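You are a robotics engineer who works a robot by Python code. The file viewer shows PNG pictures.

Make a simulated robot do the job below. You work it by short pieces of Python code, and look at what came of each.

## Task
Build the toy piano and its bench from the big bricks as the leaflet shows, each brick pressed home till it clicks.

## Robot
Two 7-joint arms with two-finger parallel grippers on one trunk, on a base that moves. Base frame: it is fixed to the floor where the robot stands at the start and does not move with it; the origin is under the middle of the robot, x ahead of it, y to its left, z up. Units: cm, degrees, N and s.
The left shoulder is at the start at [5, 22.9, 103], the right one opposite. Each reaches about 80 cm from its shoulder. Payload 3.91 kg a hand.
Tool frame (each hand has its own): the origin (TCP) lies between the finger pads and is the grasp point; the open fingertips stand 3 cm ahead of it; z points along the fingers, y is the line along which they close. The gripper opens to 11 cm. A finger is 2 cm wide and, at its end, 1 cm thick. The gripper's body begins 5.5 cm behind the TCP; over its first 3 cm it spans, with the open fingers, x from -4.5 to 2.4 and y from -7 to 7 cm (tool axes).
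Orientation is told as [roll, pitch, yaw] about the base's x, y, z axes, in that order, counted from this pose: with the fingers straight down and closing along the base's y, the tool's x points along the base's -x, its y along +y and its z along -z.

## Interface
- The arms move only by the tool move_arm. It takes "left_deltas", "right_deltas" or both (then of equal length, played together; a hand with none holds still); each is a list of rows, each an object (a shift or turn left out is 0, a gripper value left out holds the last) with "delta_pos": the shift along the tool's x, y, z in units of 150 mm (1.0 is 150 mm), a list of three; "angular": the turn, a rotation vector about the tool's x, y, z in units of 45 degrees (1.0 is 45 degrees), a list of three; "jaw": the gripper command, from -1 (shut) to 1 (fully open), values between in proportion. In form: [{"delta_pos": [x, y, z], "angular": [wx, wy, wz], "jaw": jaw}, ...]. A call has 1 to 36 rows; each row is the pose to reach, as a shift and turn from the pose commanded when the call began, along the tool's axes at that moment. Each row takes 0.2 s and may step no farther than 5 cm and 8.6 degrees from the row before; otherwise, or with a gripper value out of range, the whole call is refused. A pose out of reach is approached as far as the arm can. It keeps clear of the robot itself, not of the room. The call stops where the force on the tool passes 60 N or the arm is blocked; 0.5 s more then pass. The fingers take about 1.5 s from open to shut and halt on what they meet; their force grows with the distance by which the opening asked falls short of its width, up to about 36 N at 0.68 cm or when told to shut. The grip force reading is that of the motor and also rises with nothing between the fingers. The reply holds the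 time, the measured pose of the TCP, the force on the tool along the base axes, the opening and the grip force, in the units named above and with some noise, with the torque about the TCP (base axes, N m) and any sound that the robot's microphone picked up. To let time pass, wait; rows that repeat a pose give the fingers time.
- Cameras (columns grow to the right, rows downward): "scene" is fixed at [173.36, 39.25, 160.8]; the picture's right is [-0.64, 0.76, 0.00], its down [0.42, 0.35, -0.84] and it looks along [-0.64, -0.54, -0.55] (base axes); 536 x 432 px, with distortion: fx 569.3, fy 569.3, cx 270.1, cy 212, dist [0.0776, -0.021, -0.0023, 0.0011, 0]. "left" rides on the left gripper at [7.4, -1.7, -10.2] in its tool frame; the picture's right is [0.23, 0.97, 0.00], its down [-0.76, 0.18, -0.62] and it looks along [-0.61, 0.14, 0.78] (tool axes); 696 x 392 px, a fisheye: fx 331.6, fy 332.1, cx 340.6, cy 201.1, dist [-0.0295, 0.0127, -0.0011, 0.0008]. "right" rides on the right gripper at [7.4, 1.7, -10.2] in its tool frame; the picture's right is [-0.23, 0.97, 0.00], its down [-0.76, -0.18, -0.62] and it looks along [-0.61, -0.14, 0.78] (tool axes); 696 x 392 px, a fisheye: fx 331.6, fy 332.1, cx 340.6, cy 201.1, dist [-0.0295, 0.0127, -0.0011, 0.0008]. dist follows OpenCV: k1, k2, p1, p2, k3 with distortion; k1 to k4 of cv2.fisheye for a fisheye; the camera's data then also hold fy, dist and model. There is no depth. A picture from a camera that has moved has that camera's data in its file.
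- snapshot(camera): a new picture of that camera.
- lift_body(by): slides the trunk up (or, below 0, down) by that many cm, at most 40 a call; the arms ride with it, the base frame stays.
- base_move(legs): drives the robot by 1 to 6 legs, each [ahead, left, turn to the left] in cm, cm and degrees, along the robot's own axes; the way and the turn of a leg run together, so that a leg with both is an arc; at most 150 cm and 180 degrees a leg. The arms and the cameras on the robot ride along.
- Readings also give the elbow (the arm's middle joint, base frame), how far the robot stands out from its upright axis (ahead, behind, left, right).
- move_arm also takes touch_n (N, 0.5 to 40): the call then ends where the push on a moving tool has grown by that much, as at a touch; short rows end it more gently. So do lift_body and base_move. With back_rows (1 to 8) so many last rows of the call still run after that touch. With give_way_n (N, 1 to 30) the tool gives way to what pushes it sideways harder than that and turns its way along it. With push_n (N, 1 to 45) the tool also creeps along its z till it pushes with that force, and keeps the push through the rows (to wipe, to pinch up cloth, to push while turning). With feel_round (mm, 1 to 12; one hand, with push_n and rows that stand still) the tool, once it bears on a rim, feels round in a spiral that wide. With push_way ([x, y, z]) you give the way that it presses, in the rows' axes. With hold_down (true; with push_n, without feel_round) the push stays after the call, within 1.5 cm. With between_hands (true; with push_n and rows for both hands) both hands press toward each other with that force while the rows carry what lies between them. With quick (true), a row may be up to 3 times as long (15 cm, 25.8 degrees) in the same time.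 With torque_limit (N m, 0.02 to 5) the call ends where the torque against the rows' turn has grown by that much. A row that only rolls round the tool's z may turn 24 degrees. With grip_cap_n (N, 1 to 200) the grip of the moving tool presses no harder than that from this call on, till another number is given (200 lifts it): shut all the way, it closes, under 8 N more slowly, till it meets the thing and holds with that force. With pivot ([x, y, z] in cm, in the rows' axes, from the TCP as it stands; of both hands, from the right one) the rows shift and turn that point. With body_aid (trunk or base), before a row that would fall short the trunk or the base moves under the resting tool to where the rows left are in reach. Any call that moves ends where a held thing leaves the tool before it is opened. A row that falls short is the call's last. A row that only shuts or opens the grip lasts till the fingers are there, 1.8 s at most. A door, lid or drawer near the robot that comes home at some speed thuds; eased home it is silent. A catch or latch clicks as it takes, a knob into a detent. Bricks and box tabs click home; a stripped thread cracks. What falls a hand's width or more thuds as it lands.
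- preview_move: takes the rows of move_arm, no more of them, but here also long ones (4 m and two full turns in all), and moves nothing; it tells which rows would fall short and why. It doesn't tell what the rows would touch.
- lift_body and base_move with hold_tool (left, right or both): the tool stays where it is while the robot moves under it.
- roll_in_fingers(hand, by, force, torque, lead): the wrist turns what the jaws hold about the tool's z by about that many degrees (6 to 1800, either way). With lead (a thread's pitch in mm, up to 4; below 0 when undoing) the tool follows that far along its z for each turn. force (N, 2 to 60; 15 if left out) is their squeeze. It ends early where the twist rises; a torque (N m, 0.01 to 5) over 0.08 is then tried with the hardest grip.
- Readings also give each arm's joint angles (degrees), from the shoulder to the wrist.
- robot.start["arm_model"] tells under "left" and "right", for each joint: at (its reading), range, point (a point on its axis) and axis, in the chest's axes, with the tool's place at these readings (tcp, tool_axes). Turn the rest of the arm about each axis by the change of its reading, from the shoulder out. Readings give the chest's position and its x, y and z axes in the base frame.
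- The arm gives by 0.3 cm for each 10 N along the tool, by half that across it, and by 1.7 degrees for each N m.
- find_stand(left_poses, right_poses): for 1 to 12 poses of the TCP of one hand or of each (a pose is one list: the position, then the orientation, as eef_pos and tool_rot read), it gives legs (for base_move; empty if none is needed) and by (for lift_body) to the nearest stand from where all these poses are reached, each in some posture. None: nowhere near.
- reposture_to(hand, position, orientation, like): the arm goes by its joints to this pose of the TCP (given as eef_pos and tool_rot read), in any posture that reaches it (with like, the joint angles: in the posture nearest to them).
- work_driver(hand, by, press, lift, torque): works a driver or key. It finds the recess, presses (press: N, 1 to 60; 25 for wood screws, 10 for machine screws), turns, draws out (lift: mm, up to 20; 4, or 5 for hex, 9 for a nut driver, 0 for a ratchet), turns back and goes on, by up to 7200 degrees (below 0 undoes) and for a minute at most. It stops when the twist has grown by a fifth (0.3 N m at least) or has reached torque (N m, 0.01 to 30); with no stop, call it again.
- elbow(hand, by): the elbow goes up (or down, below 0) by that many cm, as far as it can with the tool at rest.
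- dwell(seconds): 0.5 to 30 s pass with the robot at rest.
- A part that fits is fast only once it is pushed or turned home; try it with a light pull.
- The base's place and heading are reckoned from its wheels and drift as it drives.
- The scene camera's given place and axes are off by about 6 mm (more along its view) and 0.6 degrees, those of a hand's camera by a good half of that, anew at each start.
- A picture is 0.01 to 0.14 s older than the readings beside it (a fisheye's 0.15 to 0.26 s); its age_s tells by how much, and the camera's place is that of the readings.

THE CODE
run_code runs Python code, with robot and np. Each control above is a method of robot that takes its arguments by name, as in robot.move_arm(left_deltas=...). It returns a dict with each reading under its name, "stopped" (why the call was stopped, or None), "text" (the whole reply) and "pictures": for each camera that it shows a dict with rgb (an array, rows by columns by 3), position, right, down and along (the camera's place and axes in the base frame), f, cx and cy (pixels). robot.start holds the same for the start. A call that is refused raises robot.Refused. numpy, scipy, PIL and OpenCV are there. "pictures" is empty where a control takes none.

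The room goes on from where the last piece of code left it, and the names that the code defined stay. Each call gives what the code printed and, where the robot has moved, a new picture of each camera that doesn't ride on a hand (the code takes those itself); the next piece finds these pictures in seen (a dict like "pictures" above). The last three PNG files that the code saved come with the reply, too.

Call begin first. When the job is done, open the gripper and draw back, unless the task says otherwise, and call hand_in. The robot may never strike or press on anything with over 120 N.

Request:
begin()

```text
The code runs in /workdir/runs/start0.
time_s: 0.0
left_eef_pos: [48.5, -2.31, 106.0]
left_tool_rot: [0.0, 0.0, 0.0]
left_contact_force: [0.4, 0.0, 0.4]
left_torque: [-0.03, 0.01, -0.03]
left_gripper_width: 11.01
left_gripper_force: 0.1
left_joint angles: [112.5, 1.7, -82.1, 59.7, -74.0, 108.1, -117.8]
left_elbow: [33.64, 21.9, 115.23]
right_eef_pos: [36.36, -45.17, 99.44]
right_tool_rot: [0.0, 0.1, 0.1]
right_contact_force: [-0.8, -0.1, -1.2]
right_torque: [-0.02, -0.02, 0.02]
right_gripper_width: 11.0
right_gripper_force: 0.1
right_joint angles: [-1.8, 110.4, 14.0, 102.1, 112.6, -96.8, 16.4]
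right_elbow: [7.49, -51.66, 113.96]
trunk travel left (down, up): [-25.0, 25.3]
robot x, y, heading: [-0.16, -0.02, -0.1]
stands out: [53.1, 29.5, 29.5, 58.4]
chest position: [-0.01, -0.02, 103.1]
chest axes: [[1.0, 0.0, 0.0], [0.0, 1.0, 0.0], [0.0, 0.0, 1.0]]
at 0 s; pictures: scene
```

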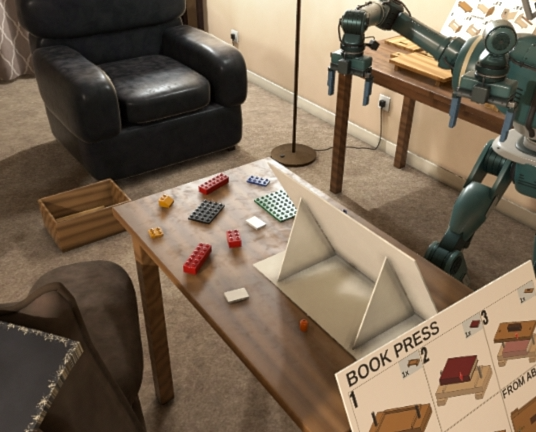

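```python
from PIL import Image
import cv2, json
print(robot.start.keys())
print({k:v for k,v in robot.start.items() if k not in('pictures','text')})
def save(p,name,scale=1):
    im=Image.fromarray(p['rgb'])
    if scale!=1: im=im.resize((int(im.width*scale),int(im.height*scale)),Image.LANCZOS)
    im.save(name)
for c in ['left','right','scene']:
    r=robot.snapshot(camera=c)
    p=r['pictures'][c]
    print({k:v for k,v in p.items() if k!='rgb'})
    save(p,c+'.png',2)
```

```text
dict_keys(['stopped', 'text', 'time_s', 'left_eef_pos', 'left_tool_rot', 'left_contact_force', 'left_torque', 'left_gripper_width', 'left_gripper_force', 'left_joint angles', 'left_elbow', 'right_eef_pos', 'right_tool_rot', 'right_contact_force', 'right_torque', 'right_gripper_width', 'right_gripper_force', 'right_joint angles', 'right_elbow', 'trunk travel left (down, up)', 'robot x, y, heading', 'stands out', 'chest position', 'chest axes', 'pictures', 'arm_model'])
{'stopped': None, 'time_s': 0.0, 'left_eef_pos': [48.5, -2.31, 106.0], 'left_tool_rot': [0.0, 0.0, 0.0], 'left_contact_force': [0.4, 0.0, 0.4], 'left_torque': [-0.03, 0.01, -0.03], 'left_gripper_width': 11.01, 'left_gripper_force': 0.1, 'left_joint angles': [112.5, 1.7, -82.1, 59.7, -74.0, 108.1, -117.8], 'left_elbow': [33.64, 21.9, 115.23], 'right_eef_pos': [36.36, -45.17, 99.44], 'right_tool_rot': [0.0, 0.1, 0.1], 'right_contact_force': [-0.8, -0.1, -1.2], 'right_torque': [-0.02, -0.02, 0.02], 'right_gripper_width': 11.0, 'right_gripper_force': 0.1, 'right_joint angles': [-1.8, 110.4, 14.0, 102.1, 112.6, -96.8, 16.4], 'right_elbow': [7.49, -51.66, 113.96], 'trunk travel left (down, up)': [-25.0, 25.3], 'robot x, y, heading': [-0.16, -0.02, -0.1], 'stands out': [53.1, 29.5, 29.5, 58.4], 'chest position': [-0.01, -0.02, 103.1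], 'chest axes': [[1.0, 0.0, 0.0], [0.0, 1.0, 0.0], [0.0, 0.0, 1.0]], 'arm_model': {'left': {'at': [112.51, 1.68, -82.15, 59.73, -74.04, 108.15, -117.79], 'range': [[-66.0, 170.0], [-23.0, 147.0], [-147.0, 147.0], [2.0, 144.0], [-164.0, 164.0], [-115.0, 115.0], [-172.0, 172.0]], 'point': [[5.0, 16.46, 0.0], [5.0, 22.9, 0.0], [13.59, 23.17, 3.56], [33.57, 21.83, 12.14], [39.45, 14.81, 15.65], [48.5, -2.34, 22.0], [48.5, -2.34, 16.5]], 'axis': [[0.0, -1.0, 0.0], [-0.3828, 0.0, 0.9238], [-0.9234, -0.0292, -0.3827], [0.3829, -0.1366, -0.9136], [-0.4434, 0.8404, -0.3115], [0.8845, 0.4666, -0.0001], [0.0001, 0.0, 1.0]], 'slides': [False, False, False, False, False, False, False], 'tcp': [48.5, -2.34, 3.0], 'tool_axes': [[-1.0, -0.0005, 0.0001], [-0.0005, 1.0, 0.0], [-0.0001, 0.0, -1.0]]}, 'right': {'at': [-1.81, 110.38, 13.99, 102.14, 112.59, -96.78, 16.36], 'range': [[-66.0, 170.0], [-23.0, 147.0], [-147.0, 147.0], [2.0, 144.0], [-164.0, 164.0], [-115.0, 115.0], [-172.0, 172.0]], 'point': [[5.0, -16.46, 0.0], [5.0, -22.9, 0.0], [5.1, -31.62, 3.24], [7.29, -51.79, 11.18], [16.87, -50.9, 13.08], [36.31, -45.2, 15.49], [36.31, -45.2, 9.99]], 'axis': [[0.0, -1.0, 0.0], [-0.9995, 0.0, 0.0316], [0.011, -0.9374, 0.3481], [-0.2129, 0.338, 0.9168], [0.9528, 0.2795, 0.1183], [0.2814, -0.9596, 0.0001], [0.0003, -0.0001, -1.0]], 'slides': [False, False, False, False, False, False, False], 'tcp': [36.32, -45.21, -3.51], 'tool_axes': [[-1.0, 0.0003, -0.0003], [0.0003, 1.0, -0.0001], [0.0003, -0.0001, -1.0]]}}}
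{'position': array([ 40.97,  -4.03, 116.02]), 'right': array([-2.286e-01,  9.735e-01,  7.000e-04]), 'down': array([0.7622, 0.1785, 0.6222]), 'along': array([ 0.6057,  0.1428, -0.7828]), 'f': 331.6, 'cx': 340.6, 'cy': 201.1, 'fy': 332.1, 'dist': array([-0.0295,  0.0127, -0.0011,  0.0008]), 'model': 'fisheye', 'age_s': 0.242}
{'position': array([ 28.98, -43.52, 109.69]), 'right': array([ 2.278e-01,  9.737e-01, -4.000e-04]), 'down': array([ 0.7618, -0.178 ,  0.6229]), 'along': array([ 0.6065, -0.1421, -0.7823]), 'f': 331.6, 'cx': 340.6, 'cy': 201.1, 'fy': 332.1, 'dist': array([-0.0295,  0.0127, -0.0011,  0.0008]), 'model': 'fisheye', 'age_s': 0.196}
{'position': array([173.36,  39.25, 160.8 ]), 'right': array([-0.6446,  0.7645,  0.    ]), 'down': array([ 0.4184,  0.3527, -0.837 ]), 'along': array([-0.6399, -0.5395, -0.5472]), 'f': 569.3, 'cx': 270.1, 'cy': 212.0, 'fy': 569.3, 'dist': array([ 0.0776, -0.021 , -0.0023,  0.0011,  0.    ]), 'model': 'radial', 'age_s': 0.037}
at 0 s; pictures: left.png, right.png, scene.png
```

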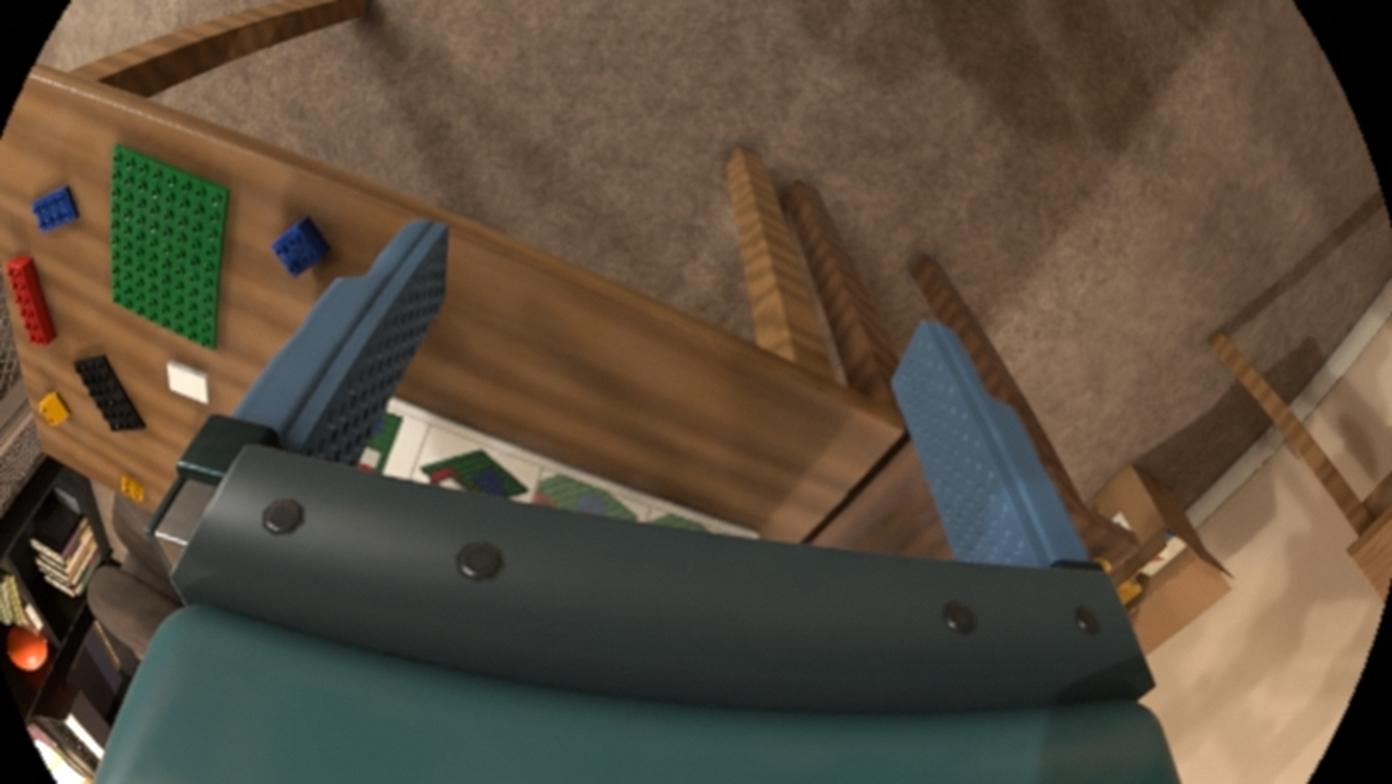

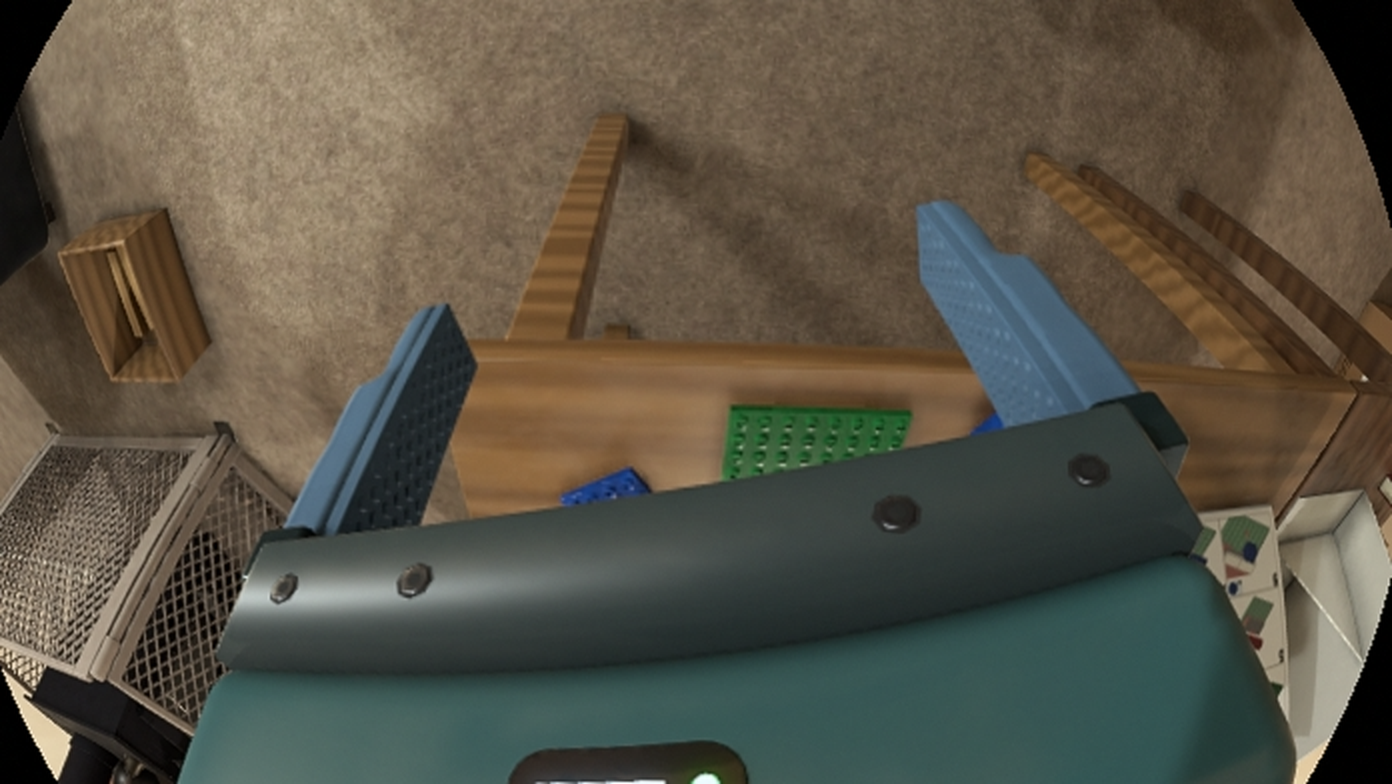

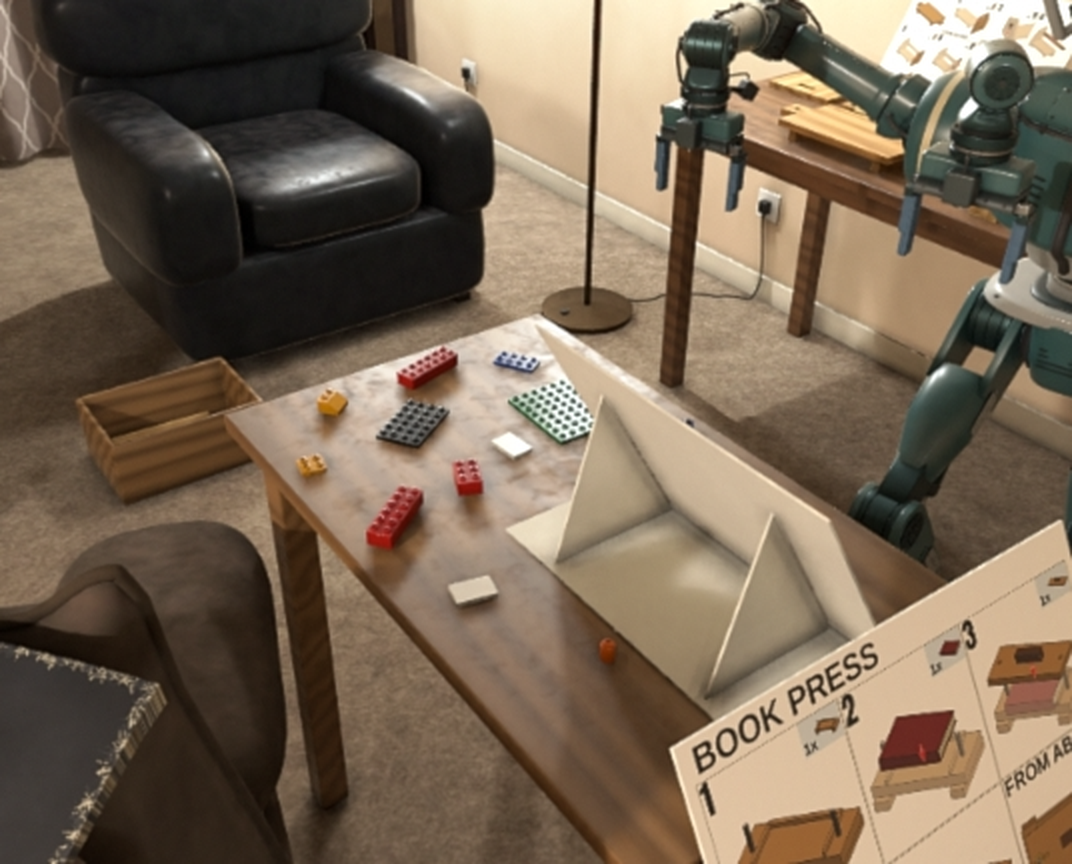

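```python
from scipy.spatial.transform import Rotation as Rot
from scipy.optimize import least_squares
R0=np.diag([-1.,1,-1])
def rpy2R(rpy): return Rot.from_euler('xyz',rpy,degrees=True).as_matrix()@R0
def R2rpy(R): return Rot.from_matrix(R@R0.T).as_euler('xyz',degrees=True)
def camR(p):
    M=np.array([p['right'],p['down'],p['along']],float).T
    u,s,vt=np.linalg.svd(M); return u@vt
def Kmat(p): return np.array([[p['f'],0,p['cx']],[0,p['fy'],p['cy']],[0,0,1.]])
def proj(p,P):
    P=np.atleast_2d(np.array(P,float)); X=(P-p['position'])@camR(p)
    if p['model']=='fisheye':
        r=np.hypot(X[:,0],X[:,1])+1e-12; th=np.arctan2(r,X[:,2]); k=p['dist']
        td=th*(1+k[0]*th**2+k[1]*th**4+k[2]*th**6+k[3]*th**8)
        return np.c_[p['f']*td*X[:,0]/r+p['cx'],p['fy']*td*X[:,1]/r+p['cy']]
    uv,_=cv2.projectPoints(X.reshape(-1,1,3),np.zeros(3),np.zeros(3),Kmat(p),np.array(p['dist'],float))
    return uv.reshape(-1,2)
def ray(p,uv):
    uv=np.atleast_2d(np.array(uv,float))
    if p['model']=='fisheye':
        x=(uv[:,0]-p['cx'])/p['f']; y=(uv[:,1]-p['cy'])/p['fy']; td=np.hypot(x,y)+1e-12; th=td.copy(); k=p['dist']
        for i in range(20): th=td/(1+k[0]*th**2+k[1]*th**4+k[2]*th**6+k[3]*th**8)
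        d=np.c_[np.sin(th)*x/td,np.sin(th)*y/td,np.cos(th)]
    else:
        n=cv2.undistortPoints(uv.reshape(-1,1,2),Kmat(p),np.array(p['dist'],float)).reshape(-1,2)
        d=np.c_[n,np.ones(len(n))]; d/=np.linalg.norm(d,axis=1)[:,None]
    return d@camR(p).T
def onz(p,uv,z):
    d=ray(p,uv); t=(z-p['position'][2])/d[:,2]; return p['position']+d*t[:,None]
def tri(obs):
    A=np.zeros((3,3));b=np.zeros(3)
    for p,uv in obs:
        d=ray(p,uv)[0]; M=np.eye(3)-np.outer(d,d); A+=M; b+=M@p['position']
    X=np.linalg.solve(A,b)
    return X,[np.round(proj(p,X)[0]-uv,1) for p,uv in obs]
def snap(c):
    r=robot.snapshot(camera=c); p=r['pictures'][c]; return p
np.set_printoptions(precision=2,suppress=True,linewidth=150)
L0=snap('left');Rr0=snap('right');S0=snap('scene')
h=lambda *a:(np.array(a)-0.5)/2
print('green near right',tri([(L0,h(117,145)),(Rr0,h(731,405))]))
print('green near left',tri([(L0,h(229,190)),(Rr0,h(912,410))]))
print('green far right',tri([(L0,h(113,301)),(S0,h(509,403))]))
print('green far left',tri([(L0,h(216,347)),(S0,h(562,442))]))
print('white',tri([(L0,h(188,382)),(S0,h(511,444))]))
print('blue',tri([(L0,h(56,208)),(S0,h(516,360))]))
for nm,uv in dict(c1=(227,417),c2=(535,316),base1=(507,529),base2=(712,718),red=(428,368),yel=(332,402),yel2=(311,465),blk=(412,424),red2=(467,478),red3=(394,517),wh2=(472,590),org=(607,652)).items():
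    print(nm,onz(S0,h(*uv),72))
```

```text
green near right (array([ 56.93, -46.71,  75.2 ]), [array([ 0.7, -1.2]), array([-0.2,  1.7])])
green near left (array([ 60.15, -34.27,  75.34]), [array([ 0.6, -1.1]), array([-0.2,  1.4])])
green far right (array([ 72.65, -51.33,  75.65]), [array([-1.1,  0.4]), array([0.4, 0.7])])
green far left (array([ 75.76, -38.86,  75.74]), [array([-3.,  1.]), array([1.4, 1.9])])
white (array([ 80.67, -43.59,  75.87]), [array([-2.7,  1. ]), array([1.3, 1.9])])
blue (array([ 63.47, -57.82,  75.71]), [array([-3. ,  0.9]), array([1., 2.])])
c1 [[ 97.02 -83.89  72.  ]]
c2 [[ 44.88 -70.32  72.  ]]
base1 [[ 90.48 -36.14  72.  ]]
base2 [[100.05   0.23  72.  ]]
red [[ 68.56 -71.83  72.  ]]
yel [[ 84.65 -75.57  72.  ]]
yel2 [[ 97.13 -65.53  72.  ]]
blk [[ 81.25 -62.4   72.  ]]
red2 [[ 85.78 -47.41  72.  ]]
red3 [[ 97.87 -48.7   72.  ]]
wh2 [[101.62 -31.7   72.  ]]
org [[ 99.51 -13.58  72.  ]]
at 0 s; pictures: none, as the robot has not moved
```

```python
print(onz(L0,[h(390,399),h(759,537)],75.3))
print(onz(S0,[h(507,529),h(712,718),h(227,417),h(535,316)],75.3))
print(onz(L0,[h(35,68),h(905,430)],75.))
ST={'last':robot.start}
def upd(r):
    ST['last']=r; return r
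def state(): return ST['last']
def pose(hand,r=None):
    r=r or ST['last']
    return np.array(r[hand+'_eef_pos'],float),rpy2R(r[hand+'_tool_rot'])
def mkrows(p0,Ra,p1,Rb,jaw=None,step=3.0,astep=7.0,nmin=1):
    dp=Ra.T@(np.array(p1,float)-p0); rv=Rot.from_matrix(Ra.T@Rb).as_rotvec(degrees=True)
    n=max(nmin,int(np.ceil(np.linalg.norm(dp)/step)),int(np.ceil(np.linalg.norm(rv)/astep)))
    rows=[]
    for i in range(1,n+1):
        s=i/n
        row={'delta_pos':list(map(float,dp*s/15)),'angular':list(map(float,rv*s/45))}
        if jaw is not None: row['jaw']=float(jaw)
        rows.append(row)
    return rows
def brief(r,hand):
    print(hand,'t',r['time_s'],'pos',r[hand+'_eef_pos'],'rot',r[hand+'_tool_rot'],'F',r[hand+'_contact_force'],'T',r[hand+'_torque'],'w',r[hand+'_gripper_width'],'gf',r[hand+'_gripper_force'],'stop',r['stopped'])
def preview(hand,p1,Rb):
    p0,Ra=pose(hand); rows=mkrows(p0,Ra,p1,Rb)
    r=robot.preview_move(**{hand+'_deltas':rows}); return r['text']
def goto(hand,p1,Rb=None,jaw=None,step=3.0,astep=7.0,quiet=False,**kw):
    p0,Ra=pose(hand)
    if Rb is None: Rb=Ra
    rows=mkrows(p0,Ra,p1,Rb,jaw,step,astep)
    assert len(rows)<=36,len(rows)
    r=upd(robot.move_arm(**{hand+'_deltas':rows},**kw))
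    if not quiet: brief(r,hand)
    return r
Rv=rpy2R([0,-40,-14.5])
pv=np.array([62,-6,103.])
print(preview('left',pv,Rv))
```

```text
[[ 77.68 -20.55  75.3 ]
 [ 86.75  14.35  75.3 ]]
[[ 93.56 -33.34  75.3 ]
 [102.78   1.68  75.3 ]
 [ 99.86 -79.31  75.3 ]
 [ 49.66 -66.25  75.3 ]]
[[ 50.1  -57.87  75.  ]
 [ 71.25  22.7   75.  ]]
every row is in reach
at 0 s; pictures: scene
```

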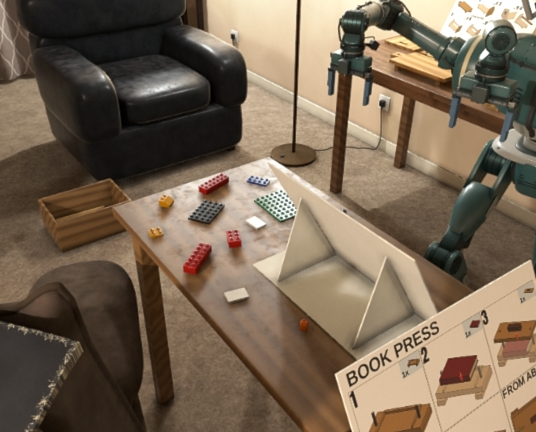

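```python
r=goto('left',[58,-4,103],rpy2R([0,-42,-14.5]))
def undist(p,Rview=None,f=500,W=1200,H=900,center=None):
    # Rview columns: right, down, along
    u,v=np.meshgrid(np.arange(W)-W/2+.5,np.arange(H)-H/2+.5)
    d=np.stack([u/f,v/f,np.ones_like(u)],-1).reshape(-1,3)@Rview.T
    uv=proj(p,p['position']+d*10).reshape(H,W,2).astype(np.float32)
    return cv2.remap(p['rgb'],uv[...,0],uv[...,1],cv2.INTER_CUBIC)
def lookR(p,target,up=(0,0,1)):
    a=np.array(target,float)-p['position']; a/=np.linalg.norm(a)
    rgt=np.cross(a,up); rgt/=np.linalg.norm(rgt); dn=np.cross(a,rgt)
    return np.c_[rgt,dn,a]
L1=snap('left')
Image.fromarray(L1['rgb'][::-1,::-1]).resize((1392,784),Image.LANCZOS).save('a.png')
Image.fromarray(undist(L1,lookR(L1,[86,-10,88]),f=800)).save('b.png')
```

```text
left t 1.9 pos [58.1, -4.06, 103.01] rot [0.0, -41.9, -14.6] F [0.5, -0.1, -0.2] T [-0.02, 0.02, 0.0] w 11.01 gf 0.1 stop None
at 2 s; pictures: scene, a.png, b.png
```

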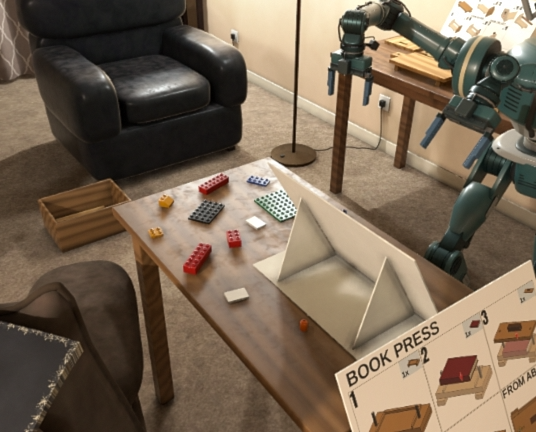

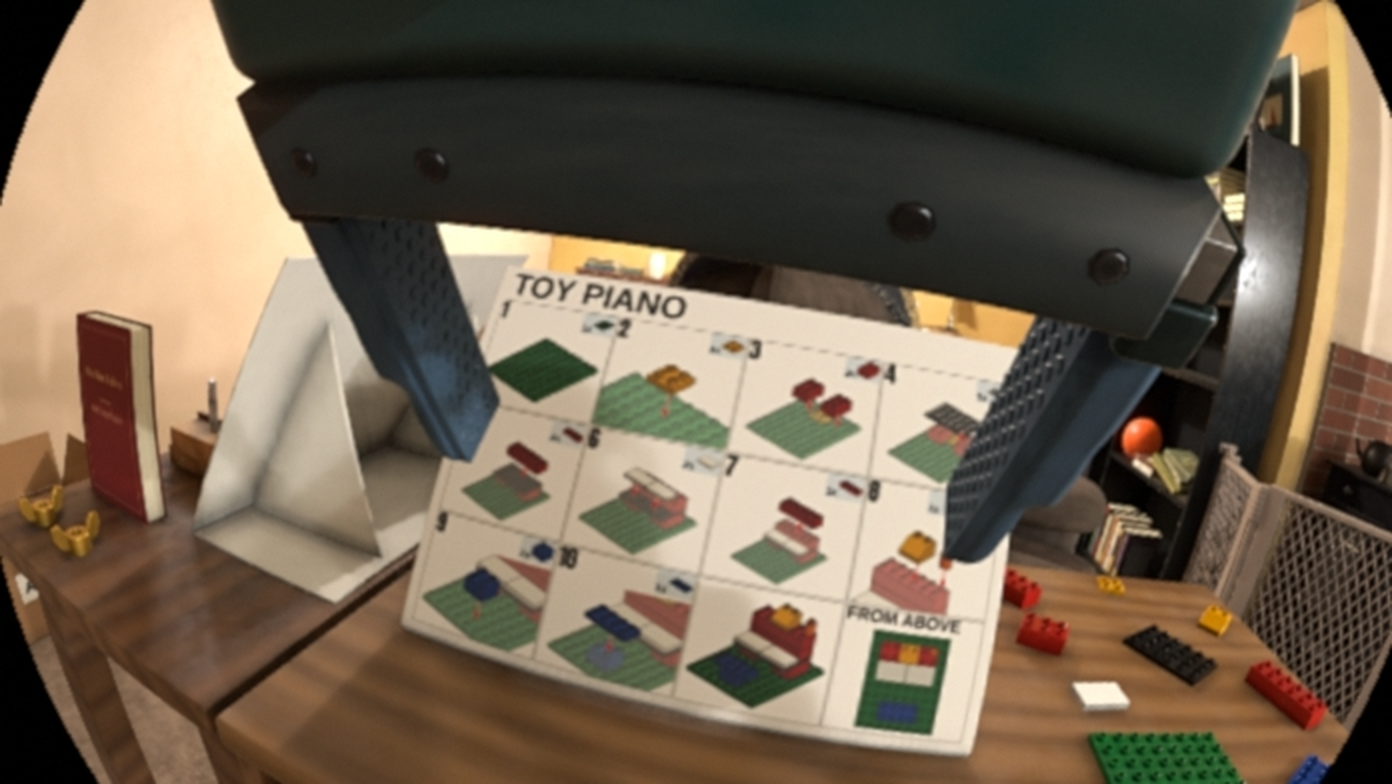

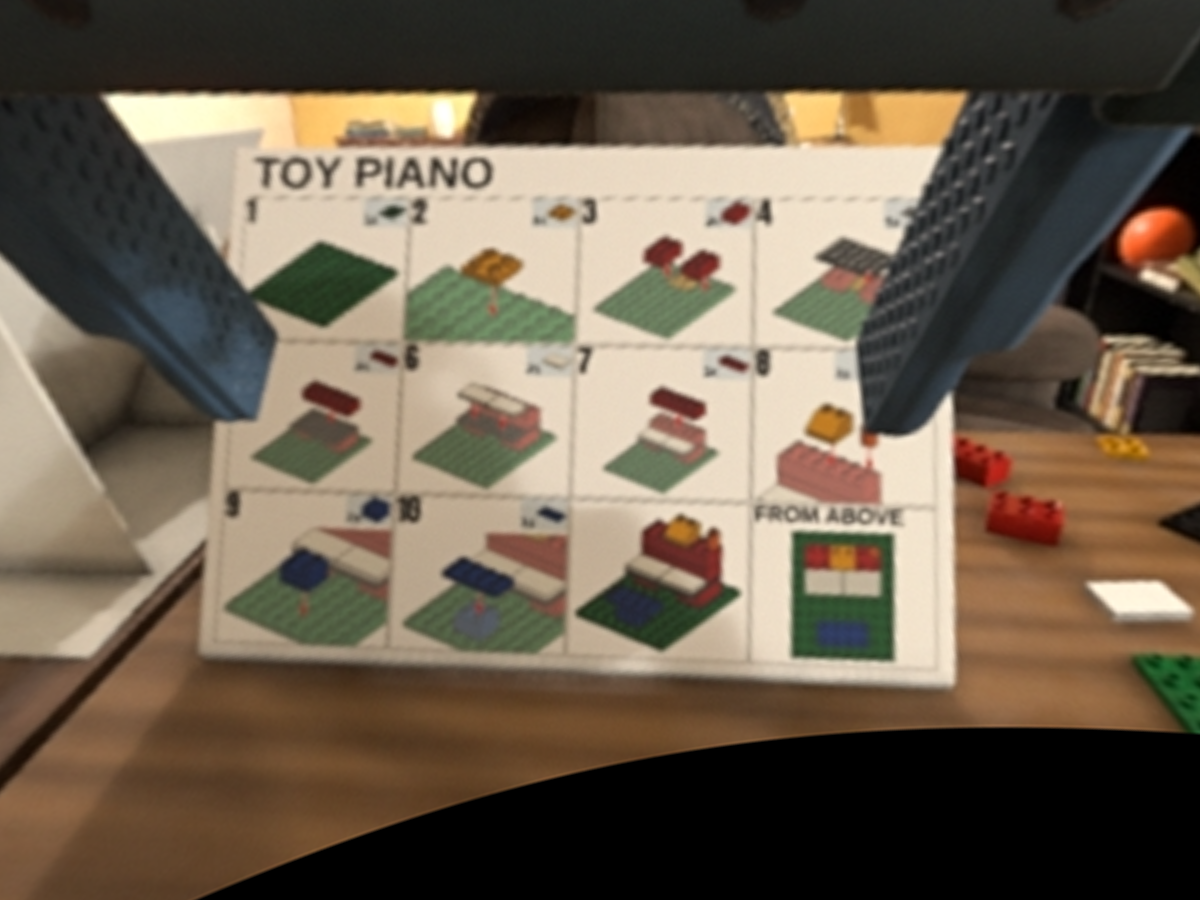

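```python
Rb=lookR(L1,[86,-10,88])
def bray(uv): 
    d=Rb@np.array([(uv[0]-600)/800,(uv[1]-450)/800,1]); return d/np.linalg.norm(d)
c=L1['position']
bl=c+bray((201,656))*(75.3-c[2])/bray((201,656))[2]; br=c+bray((955,688))*(75.3-c[2])/bray((955,688))[2]
e=(br-bl)/np.linalg.norm(br-bl); d=bray((238,146)); t=((bl-c)@e)/(d@e); tl=c+d*t
print(bl,br,tl,np.linalg.norm(br-bl),np.linalg.norm(tl-bl),e,(tl-bl)/np.linalg.norm(tl-bl))
print(proj(S0,[tl,tl+br-bl])*2)
print(state()['stands out'])
print(robot.find_stand(right_poses=[[87,-71,77,0,0,-14.7],[66,-43,77,0,0,-14.7],[100,-45,77,0,0,-14.7]])['text'])
```

```text
[88.54 13.88 75.3 ] [ 77.79 -28.98  75.3 ] [103.24  10.2  103.24] 44.18639029423298 31.786823946414703 [-0.24 -0.97  0.  ] [ 0.46 -0.12  0.88]
[[826.24 530.67]
 [513.58 321.04]]
[62.4, 29.5, 32.3, 58.4]
legs: [[37.5, -22.5, 0.0]]
by: 0.0
at 2 s; pictures: scene
```

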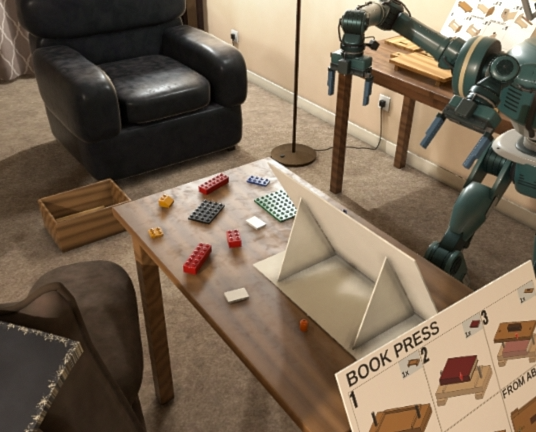

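```python
r=upd(robot.base_move(legs=[[0,0,-14.5],[22,-8,0]]))
print(r['text'])
L2=snap('left')
Image.fromarray(L2['rgb'][::-1,::-1]).resize((1392,784),Image.LANCZOS).save('a.png')
```

```text
time_s: 4.8
left_eef_pos: [74.48, -32.85, 103.14]
left_tool_rot: [-0.1, -41.9, -29.7]
left_contact_force: [0.1, 0.3, 0.8]
left_torque: [-0.04, 0.01, 0.01]
left_gripper_width: 11.01
left_gripper_force: 0.1
left_joint angles: [111.4, 10.4, -92.8, 79.8, -104.8, 71.5, -120.2]
left_elbow: [58.9, 3.08, 114.15]
right_eef_pos: [42.43, -66.88, 99.52]
right_tool_rot: [0.0, 0.0, -15.3]
right_contact_force: [0.3, 0.8, 1.1]
right_torque: [-0.01, 0.01, -0.01]
right_gripper_width: 11.0
right_gripper_force: 0.1
right_joint angles: [-1.8, 110.5, 14.1, 102.1, 112.7, -96.8, 16.3]
right_elbow: [12.99, -65.56, 114.04]
trunk travel left (down, up): [-24.9, 25.4]
robot x, y, heading: [19.45, -13.57, -15.2]
stands out: [62.3, 29.5, 32.4, 58.4]
chest position: [19.51, -13.65, 103.03]
chest axes: [[0.9645, -0.264, -0.0003], [0.264, 0.9645, 0.0001], [0.0002, -0.0002, 1.0]]
at 5 s; pictures: scene, a.png
```

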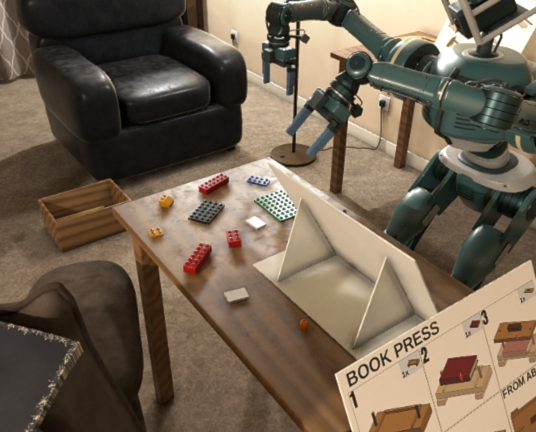

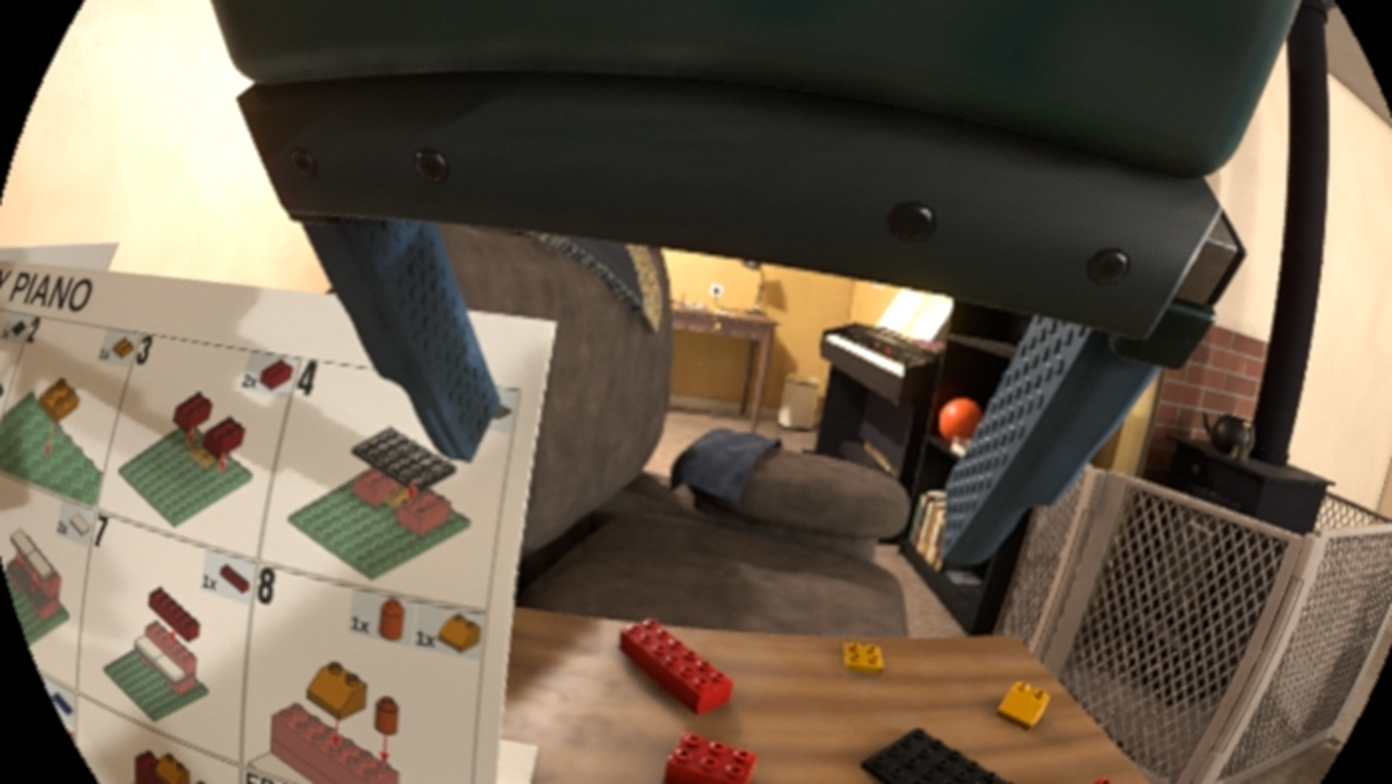

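```python
ea=(br-bl)/np.linalg.norm(br-bl); eb=(tl-bl)/np.linalg.norm(tl-bl); en=np.cross(ea,eb); print(en)
Rv=rpy2R([0,-45,-14.2])
def panel_pose(a,b,clear=4.0,ang=19):
    T=bl+ea*a+eb*b
    dirn=Rv@np.array([-np.sin(np.radians(ang)),0.05,np.cos(np.radians(ang))])
    camoff=Rv@np.array([7.4,-1.7,-10.2])
    tipoff=Rv@np.array([-1,0,3.0])
    dist=clear+(camoff-tipoff)@en
    cam=T-dirn*dist/(-dirn@en)
    return cam-camoff
def rect_leaf(p,a0,a1,b0,b1,s=60):
    A,B=np.meshgrid(np.arange(a0,a1,1/s),np.arange(b1,b0,-1/s))
    P=bl+A[...,None]*ea+B[...,None]*eb
    uv=proj(p,P.reshape(-1,3)).reshape(A.shape+(2,)).astype(np.float32)
    return cv2.remap(p['rgb'],uv[...,0],uv[...,1],cv2.INTER_LANCZOS4)
Image.fromarray(rect_leaf(L2,20,47,5,34,35)).save('a.png')
for a in [6,16.8,27.4,38]:
    for b in [23,14,5]:
        print(a,b,panel_pose(a,b))
print(preview('left',panel_pose(38,23),Rv))
```

```text
[-0.85  0.21  0.48]
6 23 [ 93.35   7.27 101.9 ]
6 14 [89.19  8.31 93.98]
6 5 [85.03  9.36 86.07]
16.8 23 [ 90.73  -3.21 101.9 ]
16.8 14 [86.56 -2.16 93.98]
16.8 5 [82.4  -1.12 86.07]
27.4 23 [ 88.15 -13.49 101.9 ]
27.4 14 [ 83.99 -12.44  93.98]
27.4 5 [ 79.83 -11.4   86.07]
38 23 [ 85.57 -23.77 101.9 ]
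38 14 [ 81.41 -22.73  93.98]
38 5 [ 77.25 -21.68  86.07]
every row is in reach
at 5 s; pictures: scene, a.png
```

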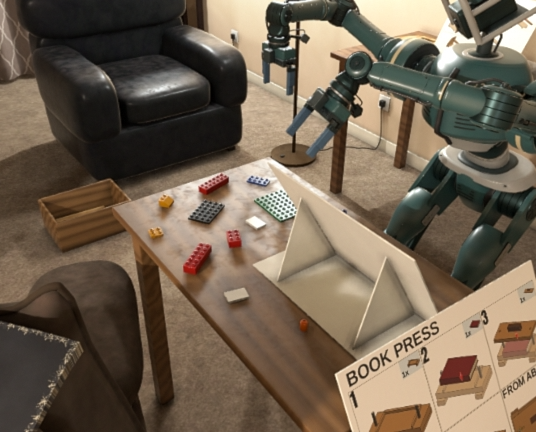

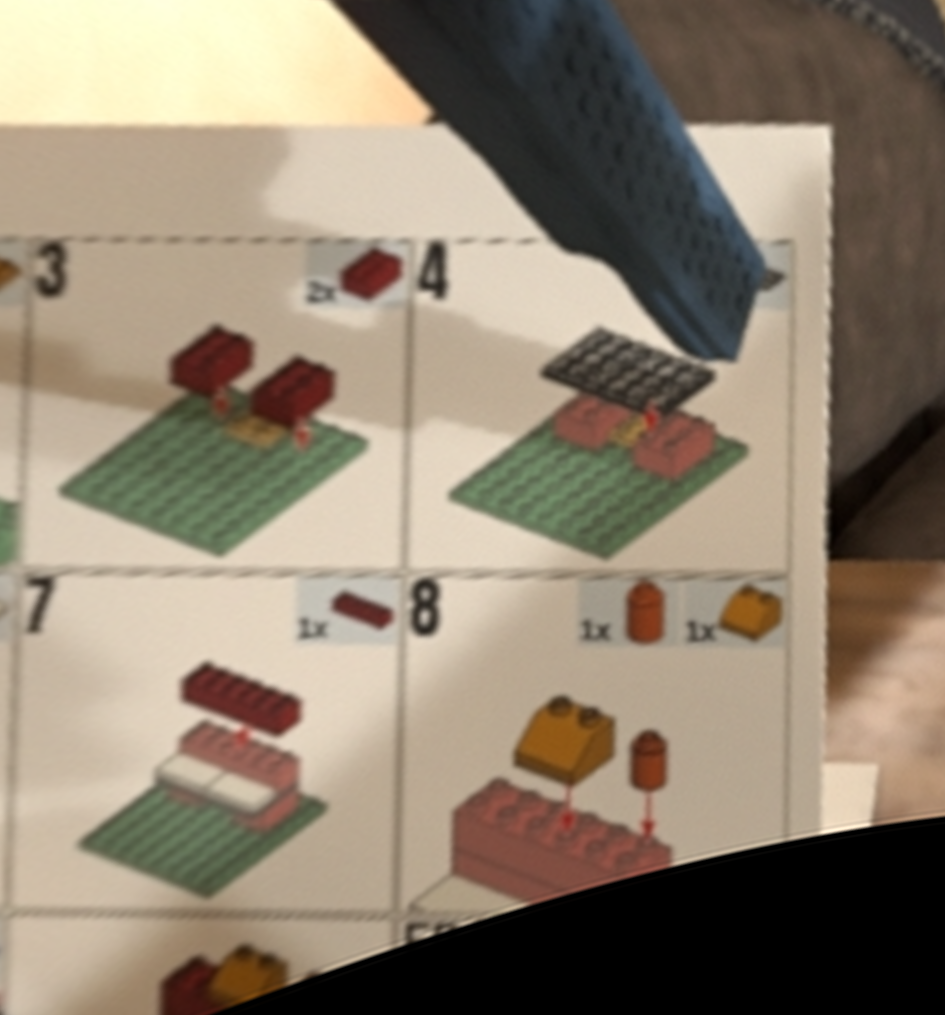

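```python
PAN={}
def multi(c,n=3):
    ps=[snap(c) for i in range(n)]
    p=dict(ps[-1]); p['rgb']=np.mean([q['rgb'].astype(float) for q in ps],0).round().astype(np.uint8)
    p['position']=np.mean([q['position'] for q in ps],0)
    for k in('right','down','along'): p[k]=np.mean([q[k] for q in ps],0)
    return p
def visit(k,a,b,clear=4.0):
    r=goto('left',panel_pose(a,b,clear),Rv,step=2.5)
    upd(robot.dwell(seconds=0.5))
    PAN[k]=(multi('left'),a,b)
    return rect_leaf(PAN[k][0],a-7,a+7,b-6,b+6,55)
ims=[visit(4,37,22.3),visit(3,26.2,22.3)]
Image.fromarray(np.hstack(ims[::-1])).save('a.png')
ims=[visit(2,16,22.3),visit(1,6,22.3)]
Image.fromarray(np.hstack(ims[::-1])).save('b.png')
```

```text
left t 6.7 pos [85.33, -22.83, 101.13] rot [-0.2, -45.0, -14.1] F [0.0, -0.4, -0.2] T [-0.01, 0.0, -0.02] w 11.01 gf 0.0 stop None
left t 8.8 pos [88.13, -12.04, 101.43] rot [-0.1, -45.0, -14.2] F [0.4, 0.0, -0.1] T [-0.02, 0.0, 0.0] w 11.01 gf 0.1 stop None
left t 10.6 pos [90.54, -2.56, 101.28] rot [-0.2, -45.0, -14.2] F [0.5, 0.2, -0.5] T [-0.02, 0.01, 0.02] w 11.01 gf 0.1 stop None
left t 12.6 pos [93.11, 7.44, 101.23] rot [0.3, -45.2, -14.1] F [-0.3, -0.1, -0.5] T [0.0, -0.02, 0.02] w 11.01 gf 0.0 stop None
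at 13 s; pictures: scene, a.png, b.png
```

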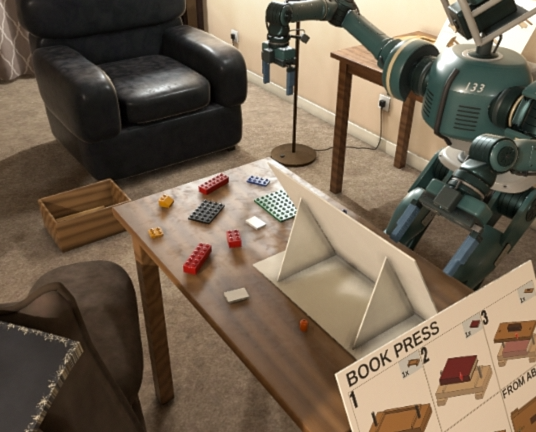

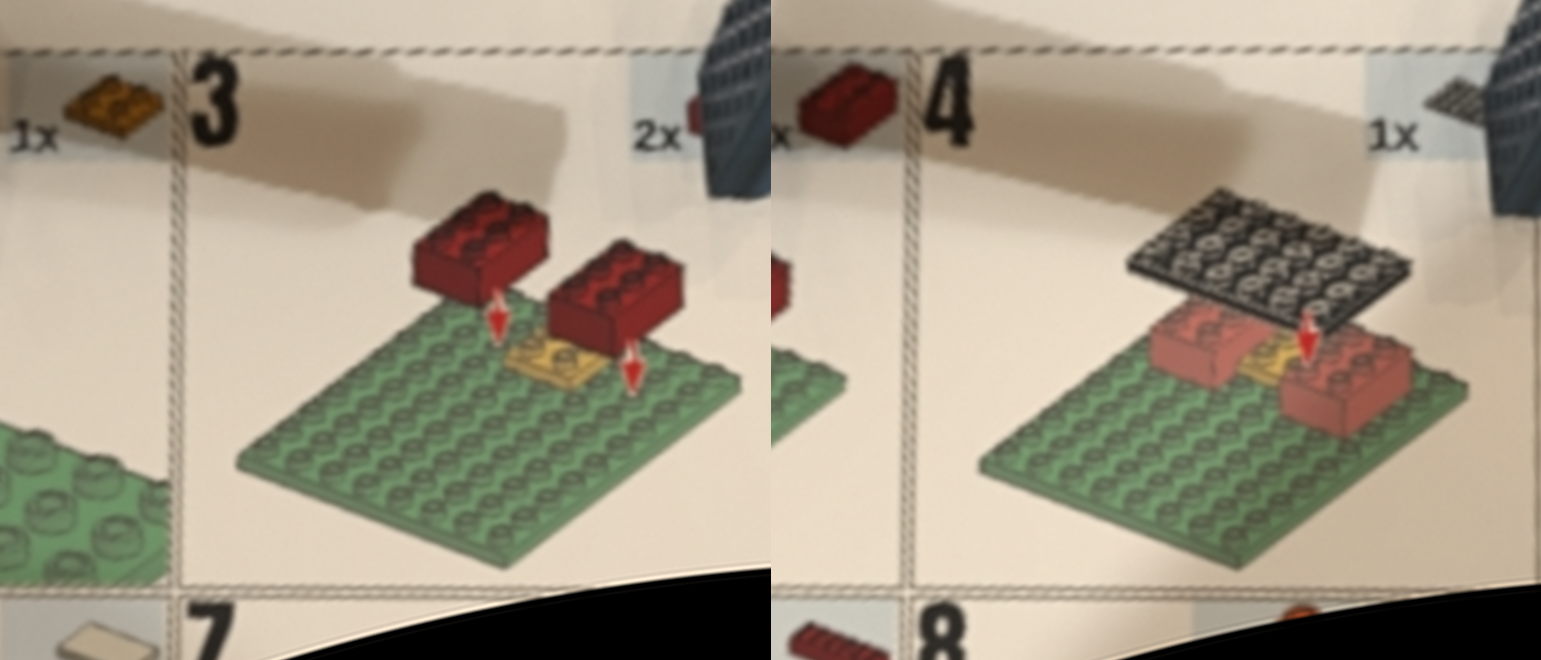

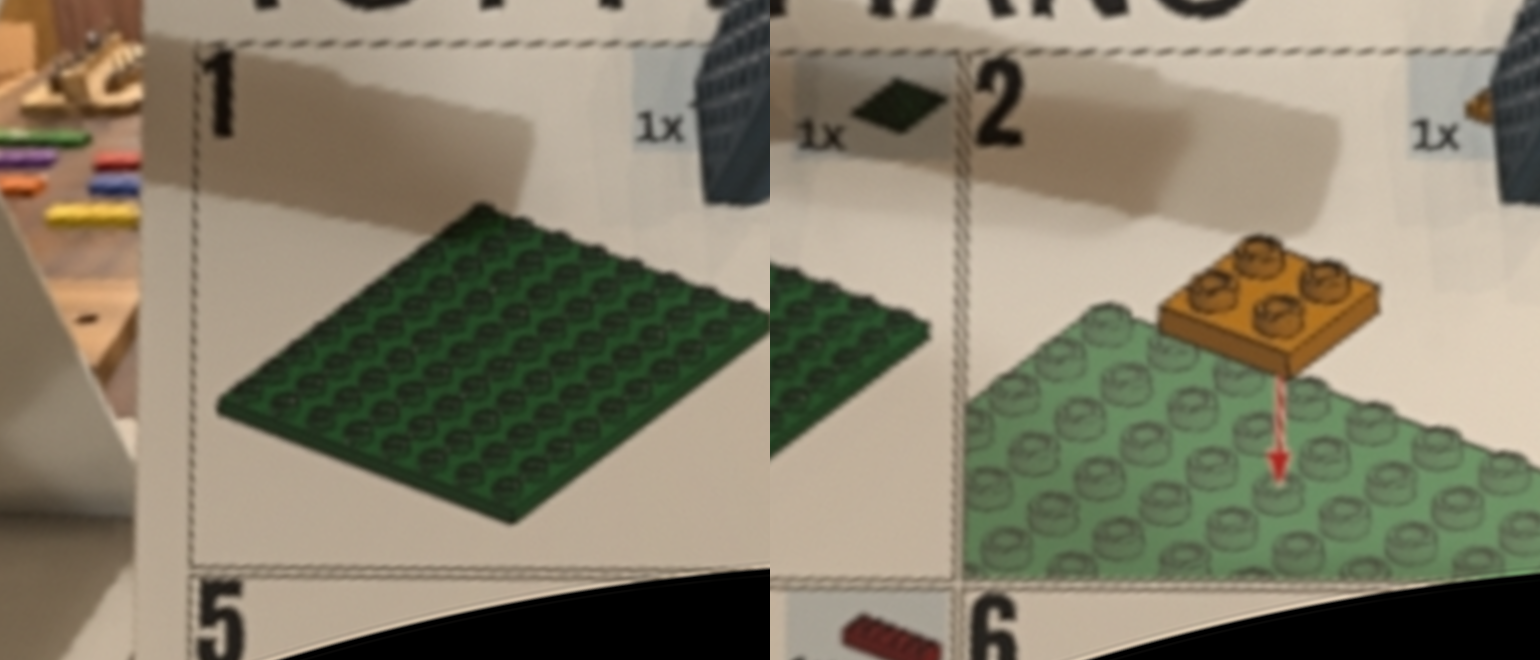

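```python
ims=[visit(5,6,12.6),visit(6,16.6,12.6)]
Image.fromarray(np.hstack(ims)).save('a.png')
ims=[visit(7,27,12.6),visit(8,37.8,12.6)]
Image.fromarray(np.hstack(ims)).save('b.png')
```

```text
left t 14.4 pos [88.49, 8.43, 92.85] rot [0.2, -44.7, -14.5] F [0.0, 0.1, -0.1] T [-0.05, -0.02, -0.02] w 11.01 gf 0.1 stop None
left t 16.3 pos [85.98, -1.79, 92.7] rot [-0.1, -45.0, -14.1] F [0.6, -0.3, -0.4] T [0.0, 0.05, 0.01] w 11.01 gf 0.1 stop None
left t 18.4 pos [83.47, -11.84, 92.76] rot [0.4, -44.7, -14.3] F [-0.3, 0.1, 0.5] T [0.04, -0.01, 0.03] w 11.01 gf 0.1 stop None
left t 20.3 pos [80.75, -22.41, 92.69] rot [-0.1, -45.0, -13.8] F [0.4, -0.2, -0.3] T [-0.03, 0.01, -0.02] w 11.01 gf 0.0 stop None
at 21 s; pictures: scene, a.png, b.png
```

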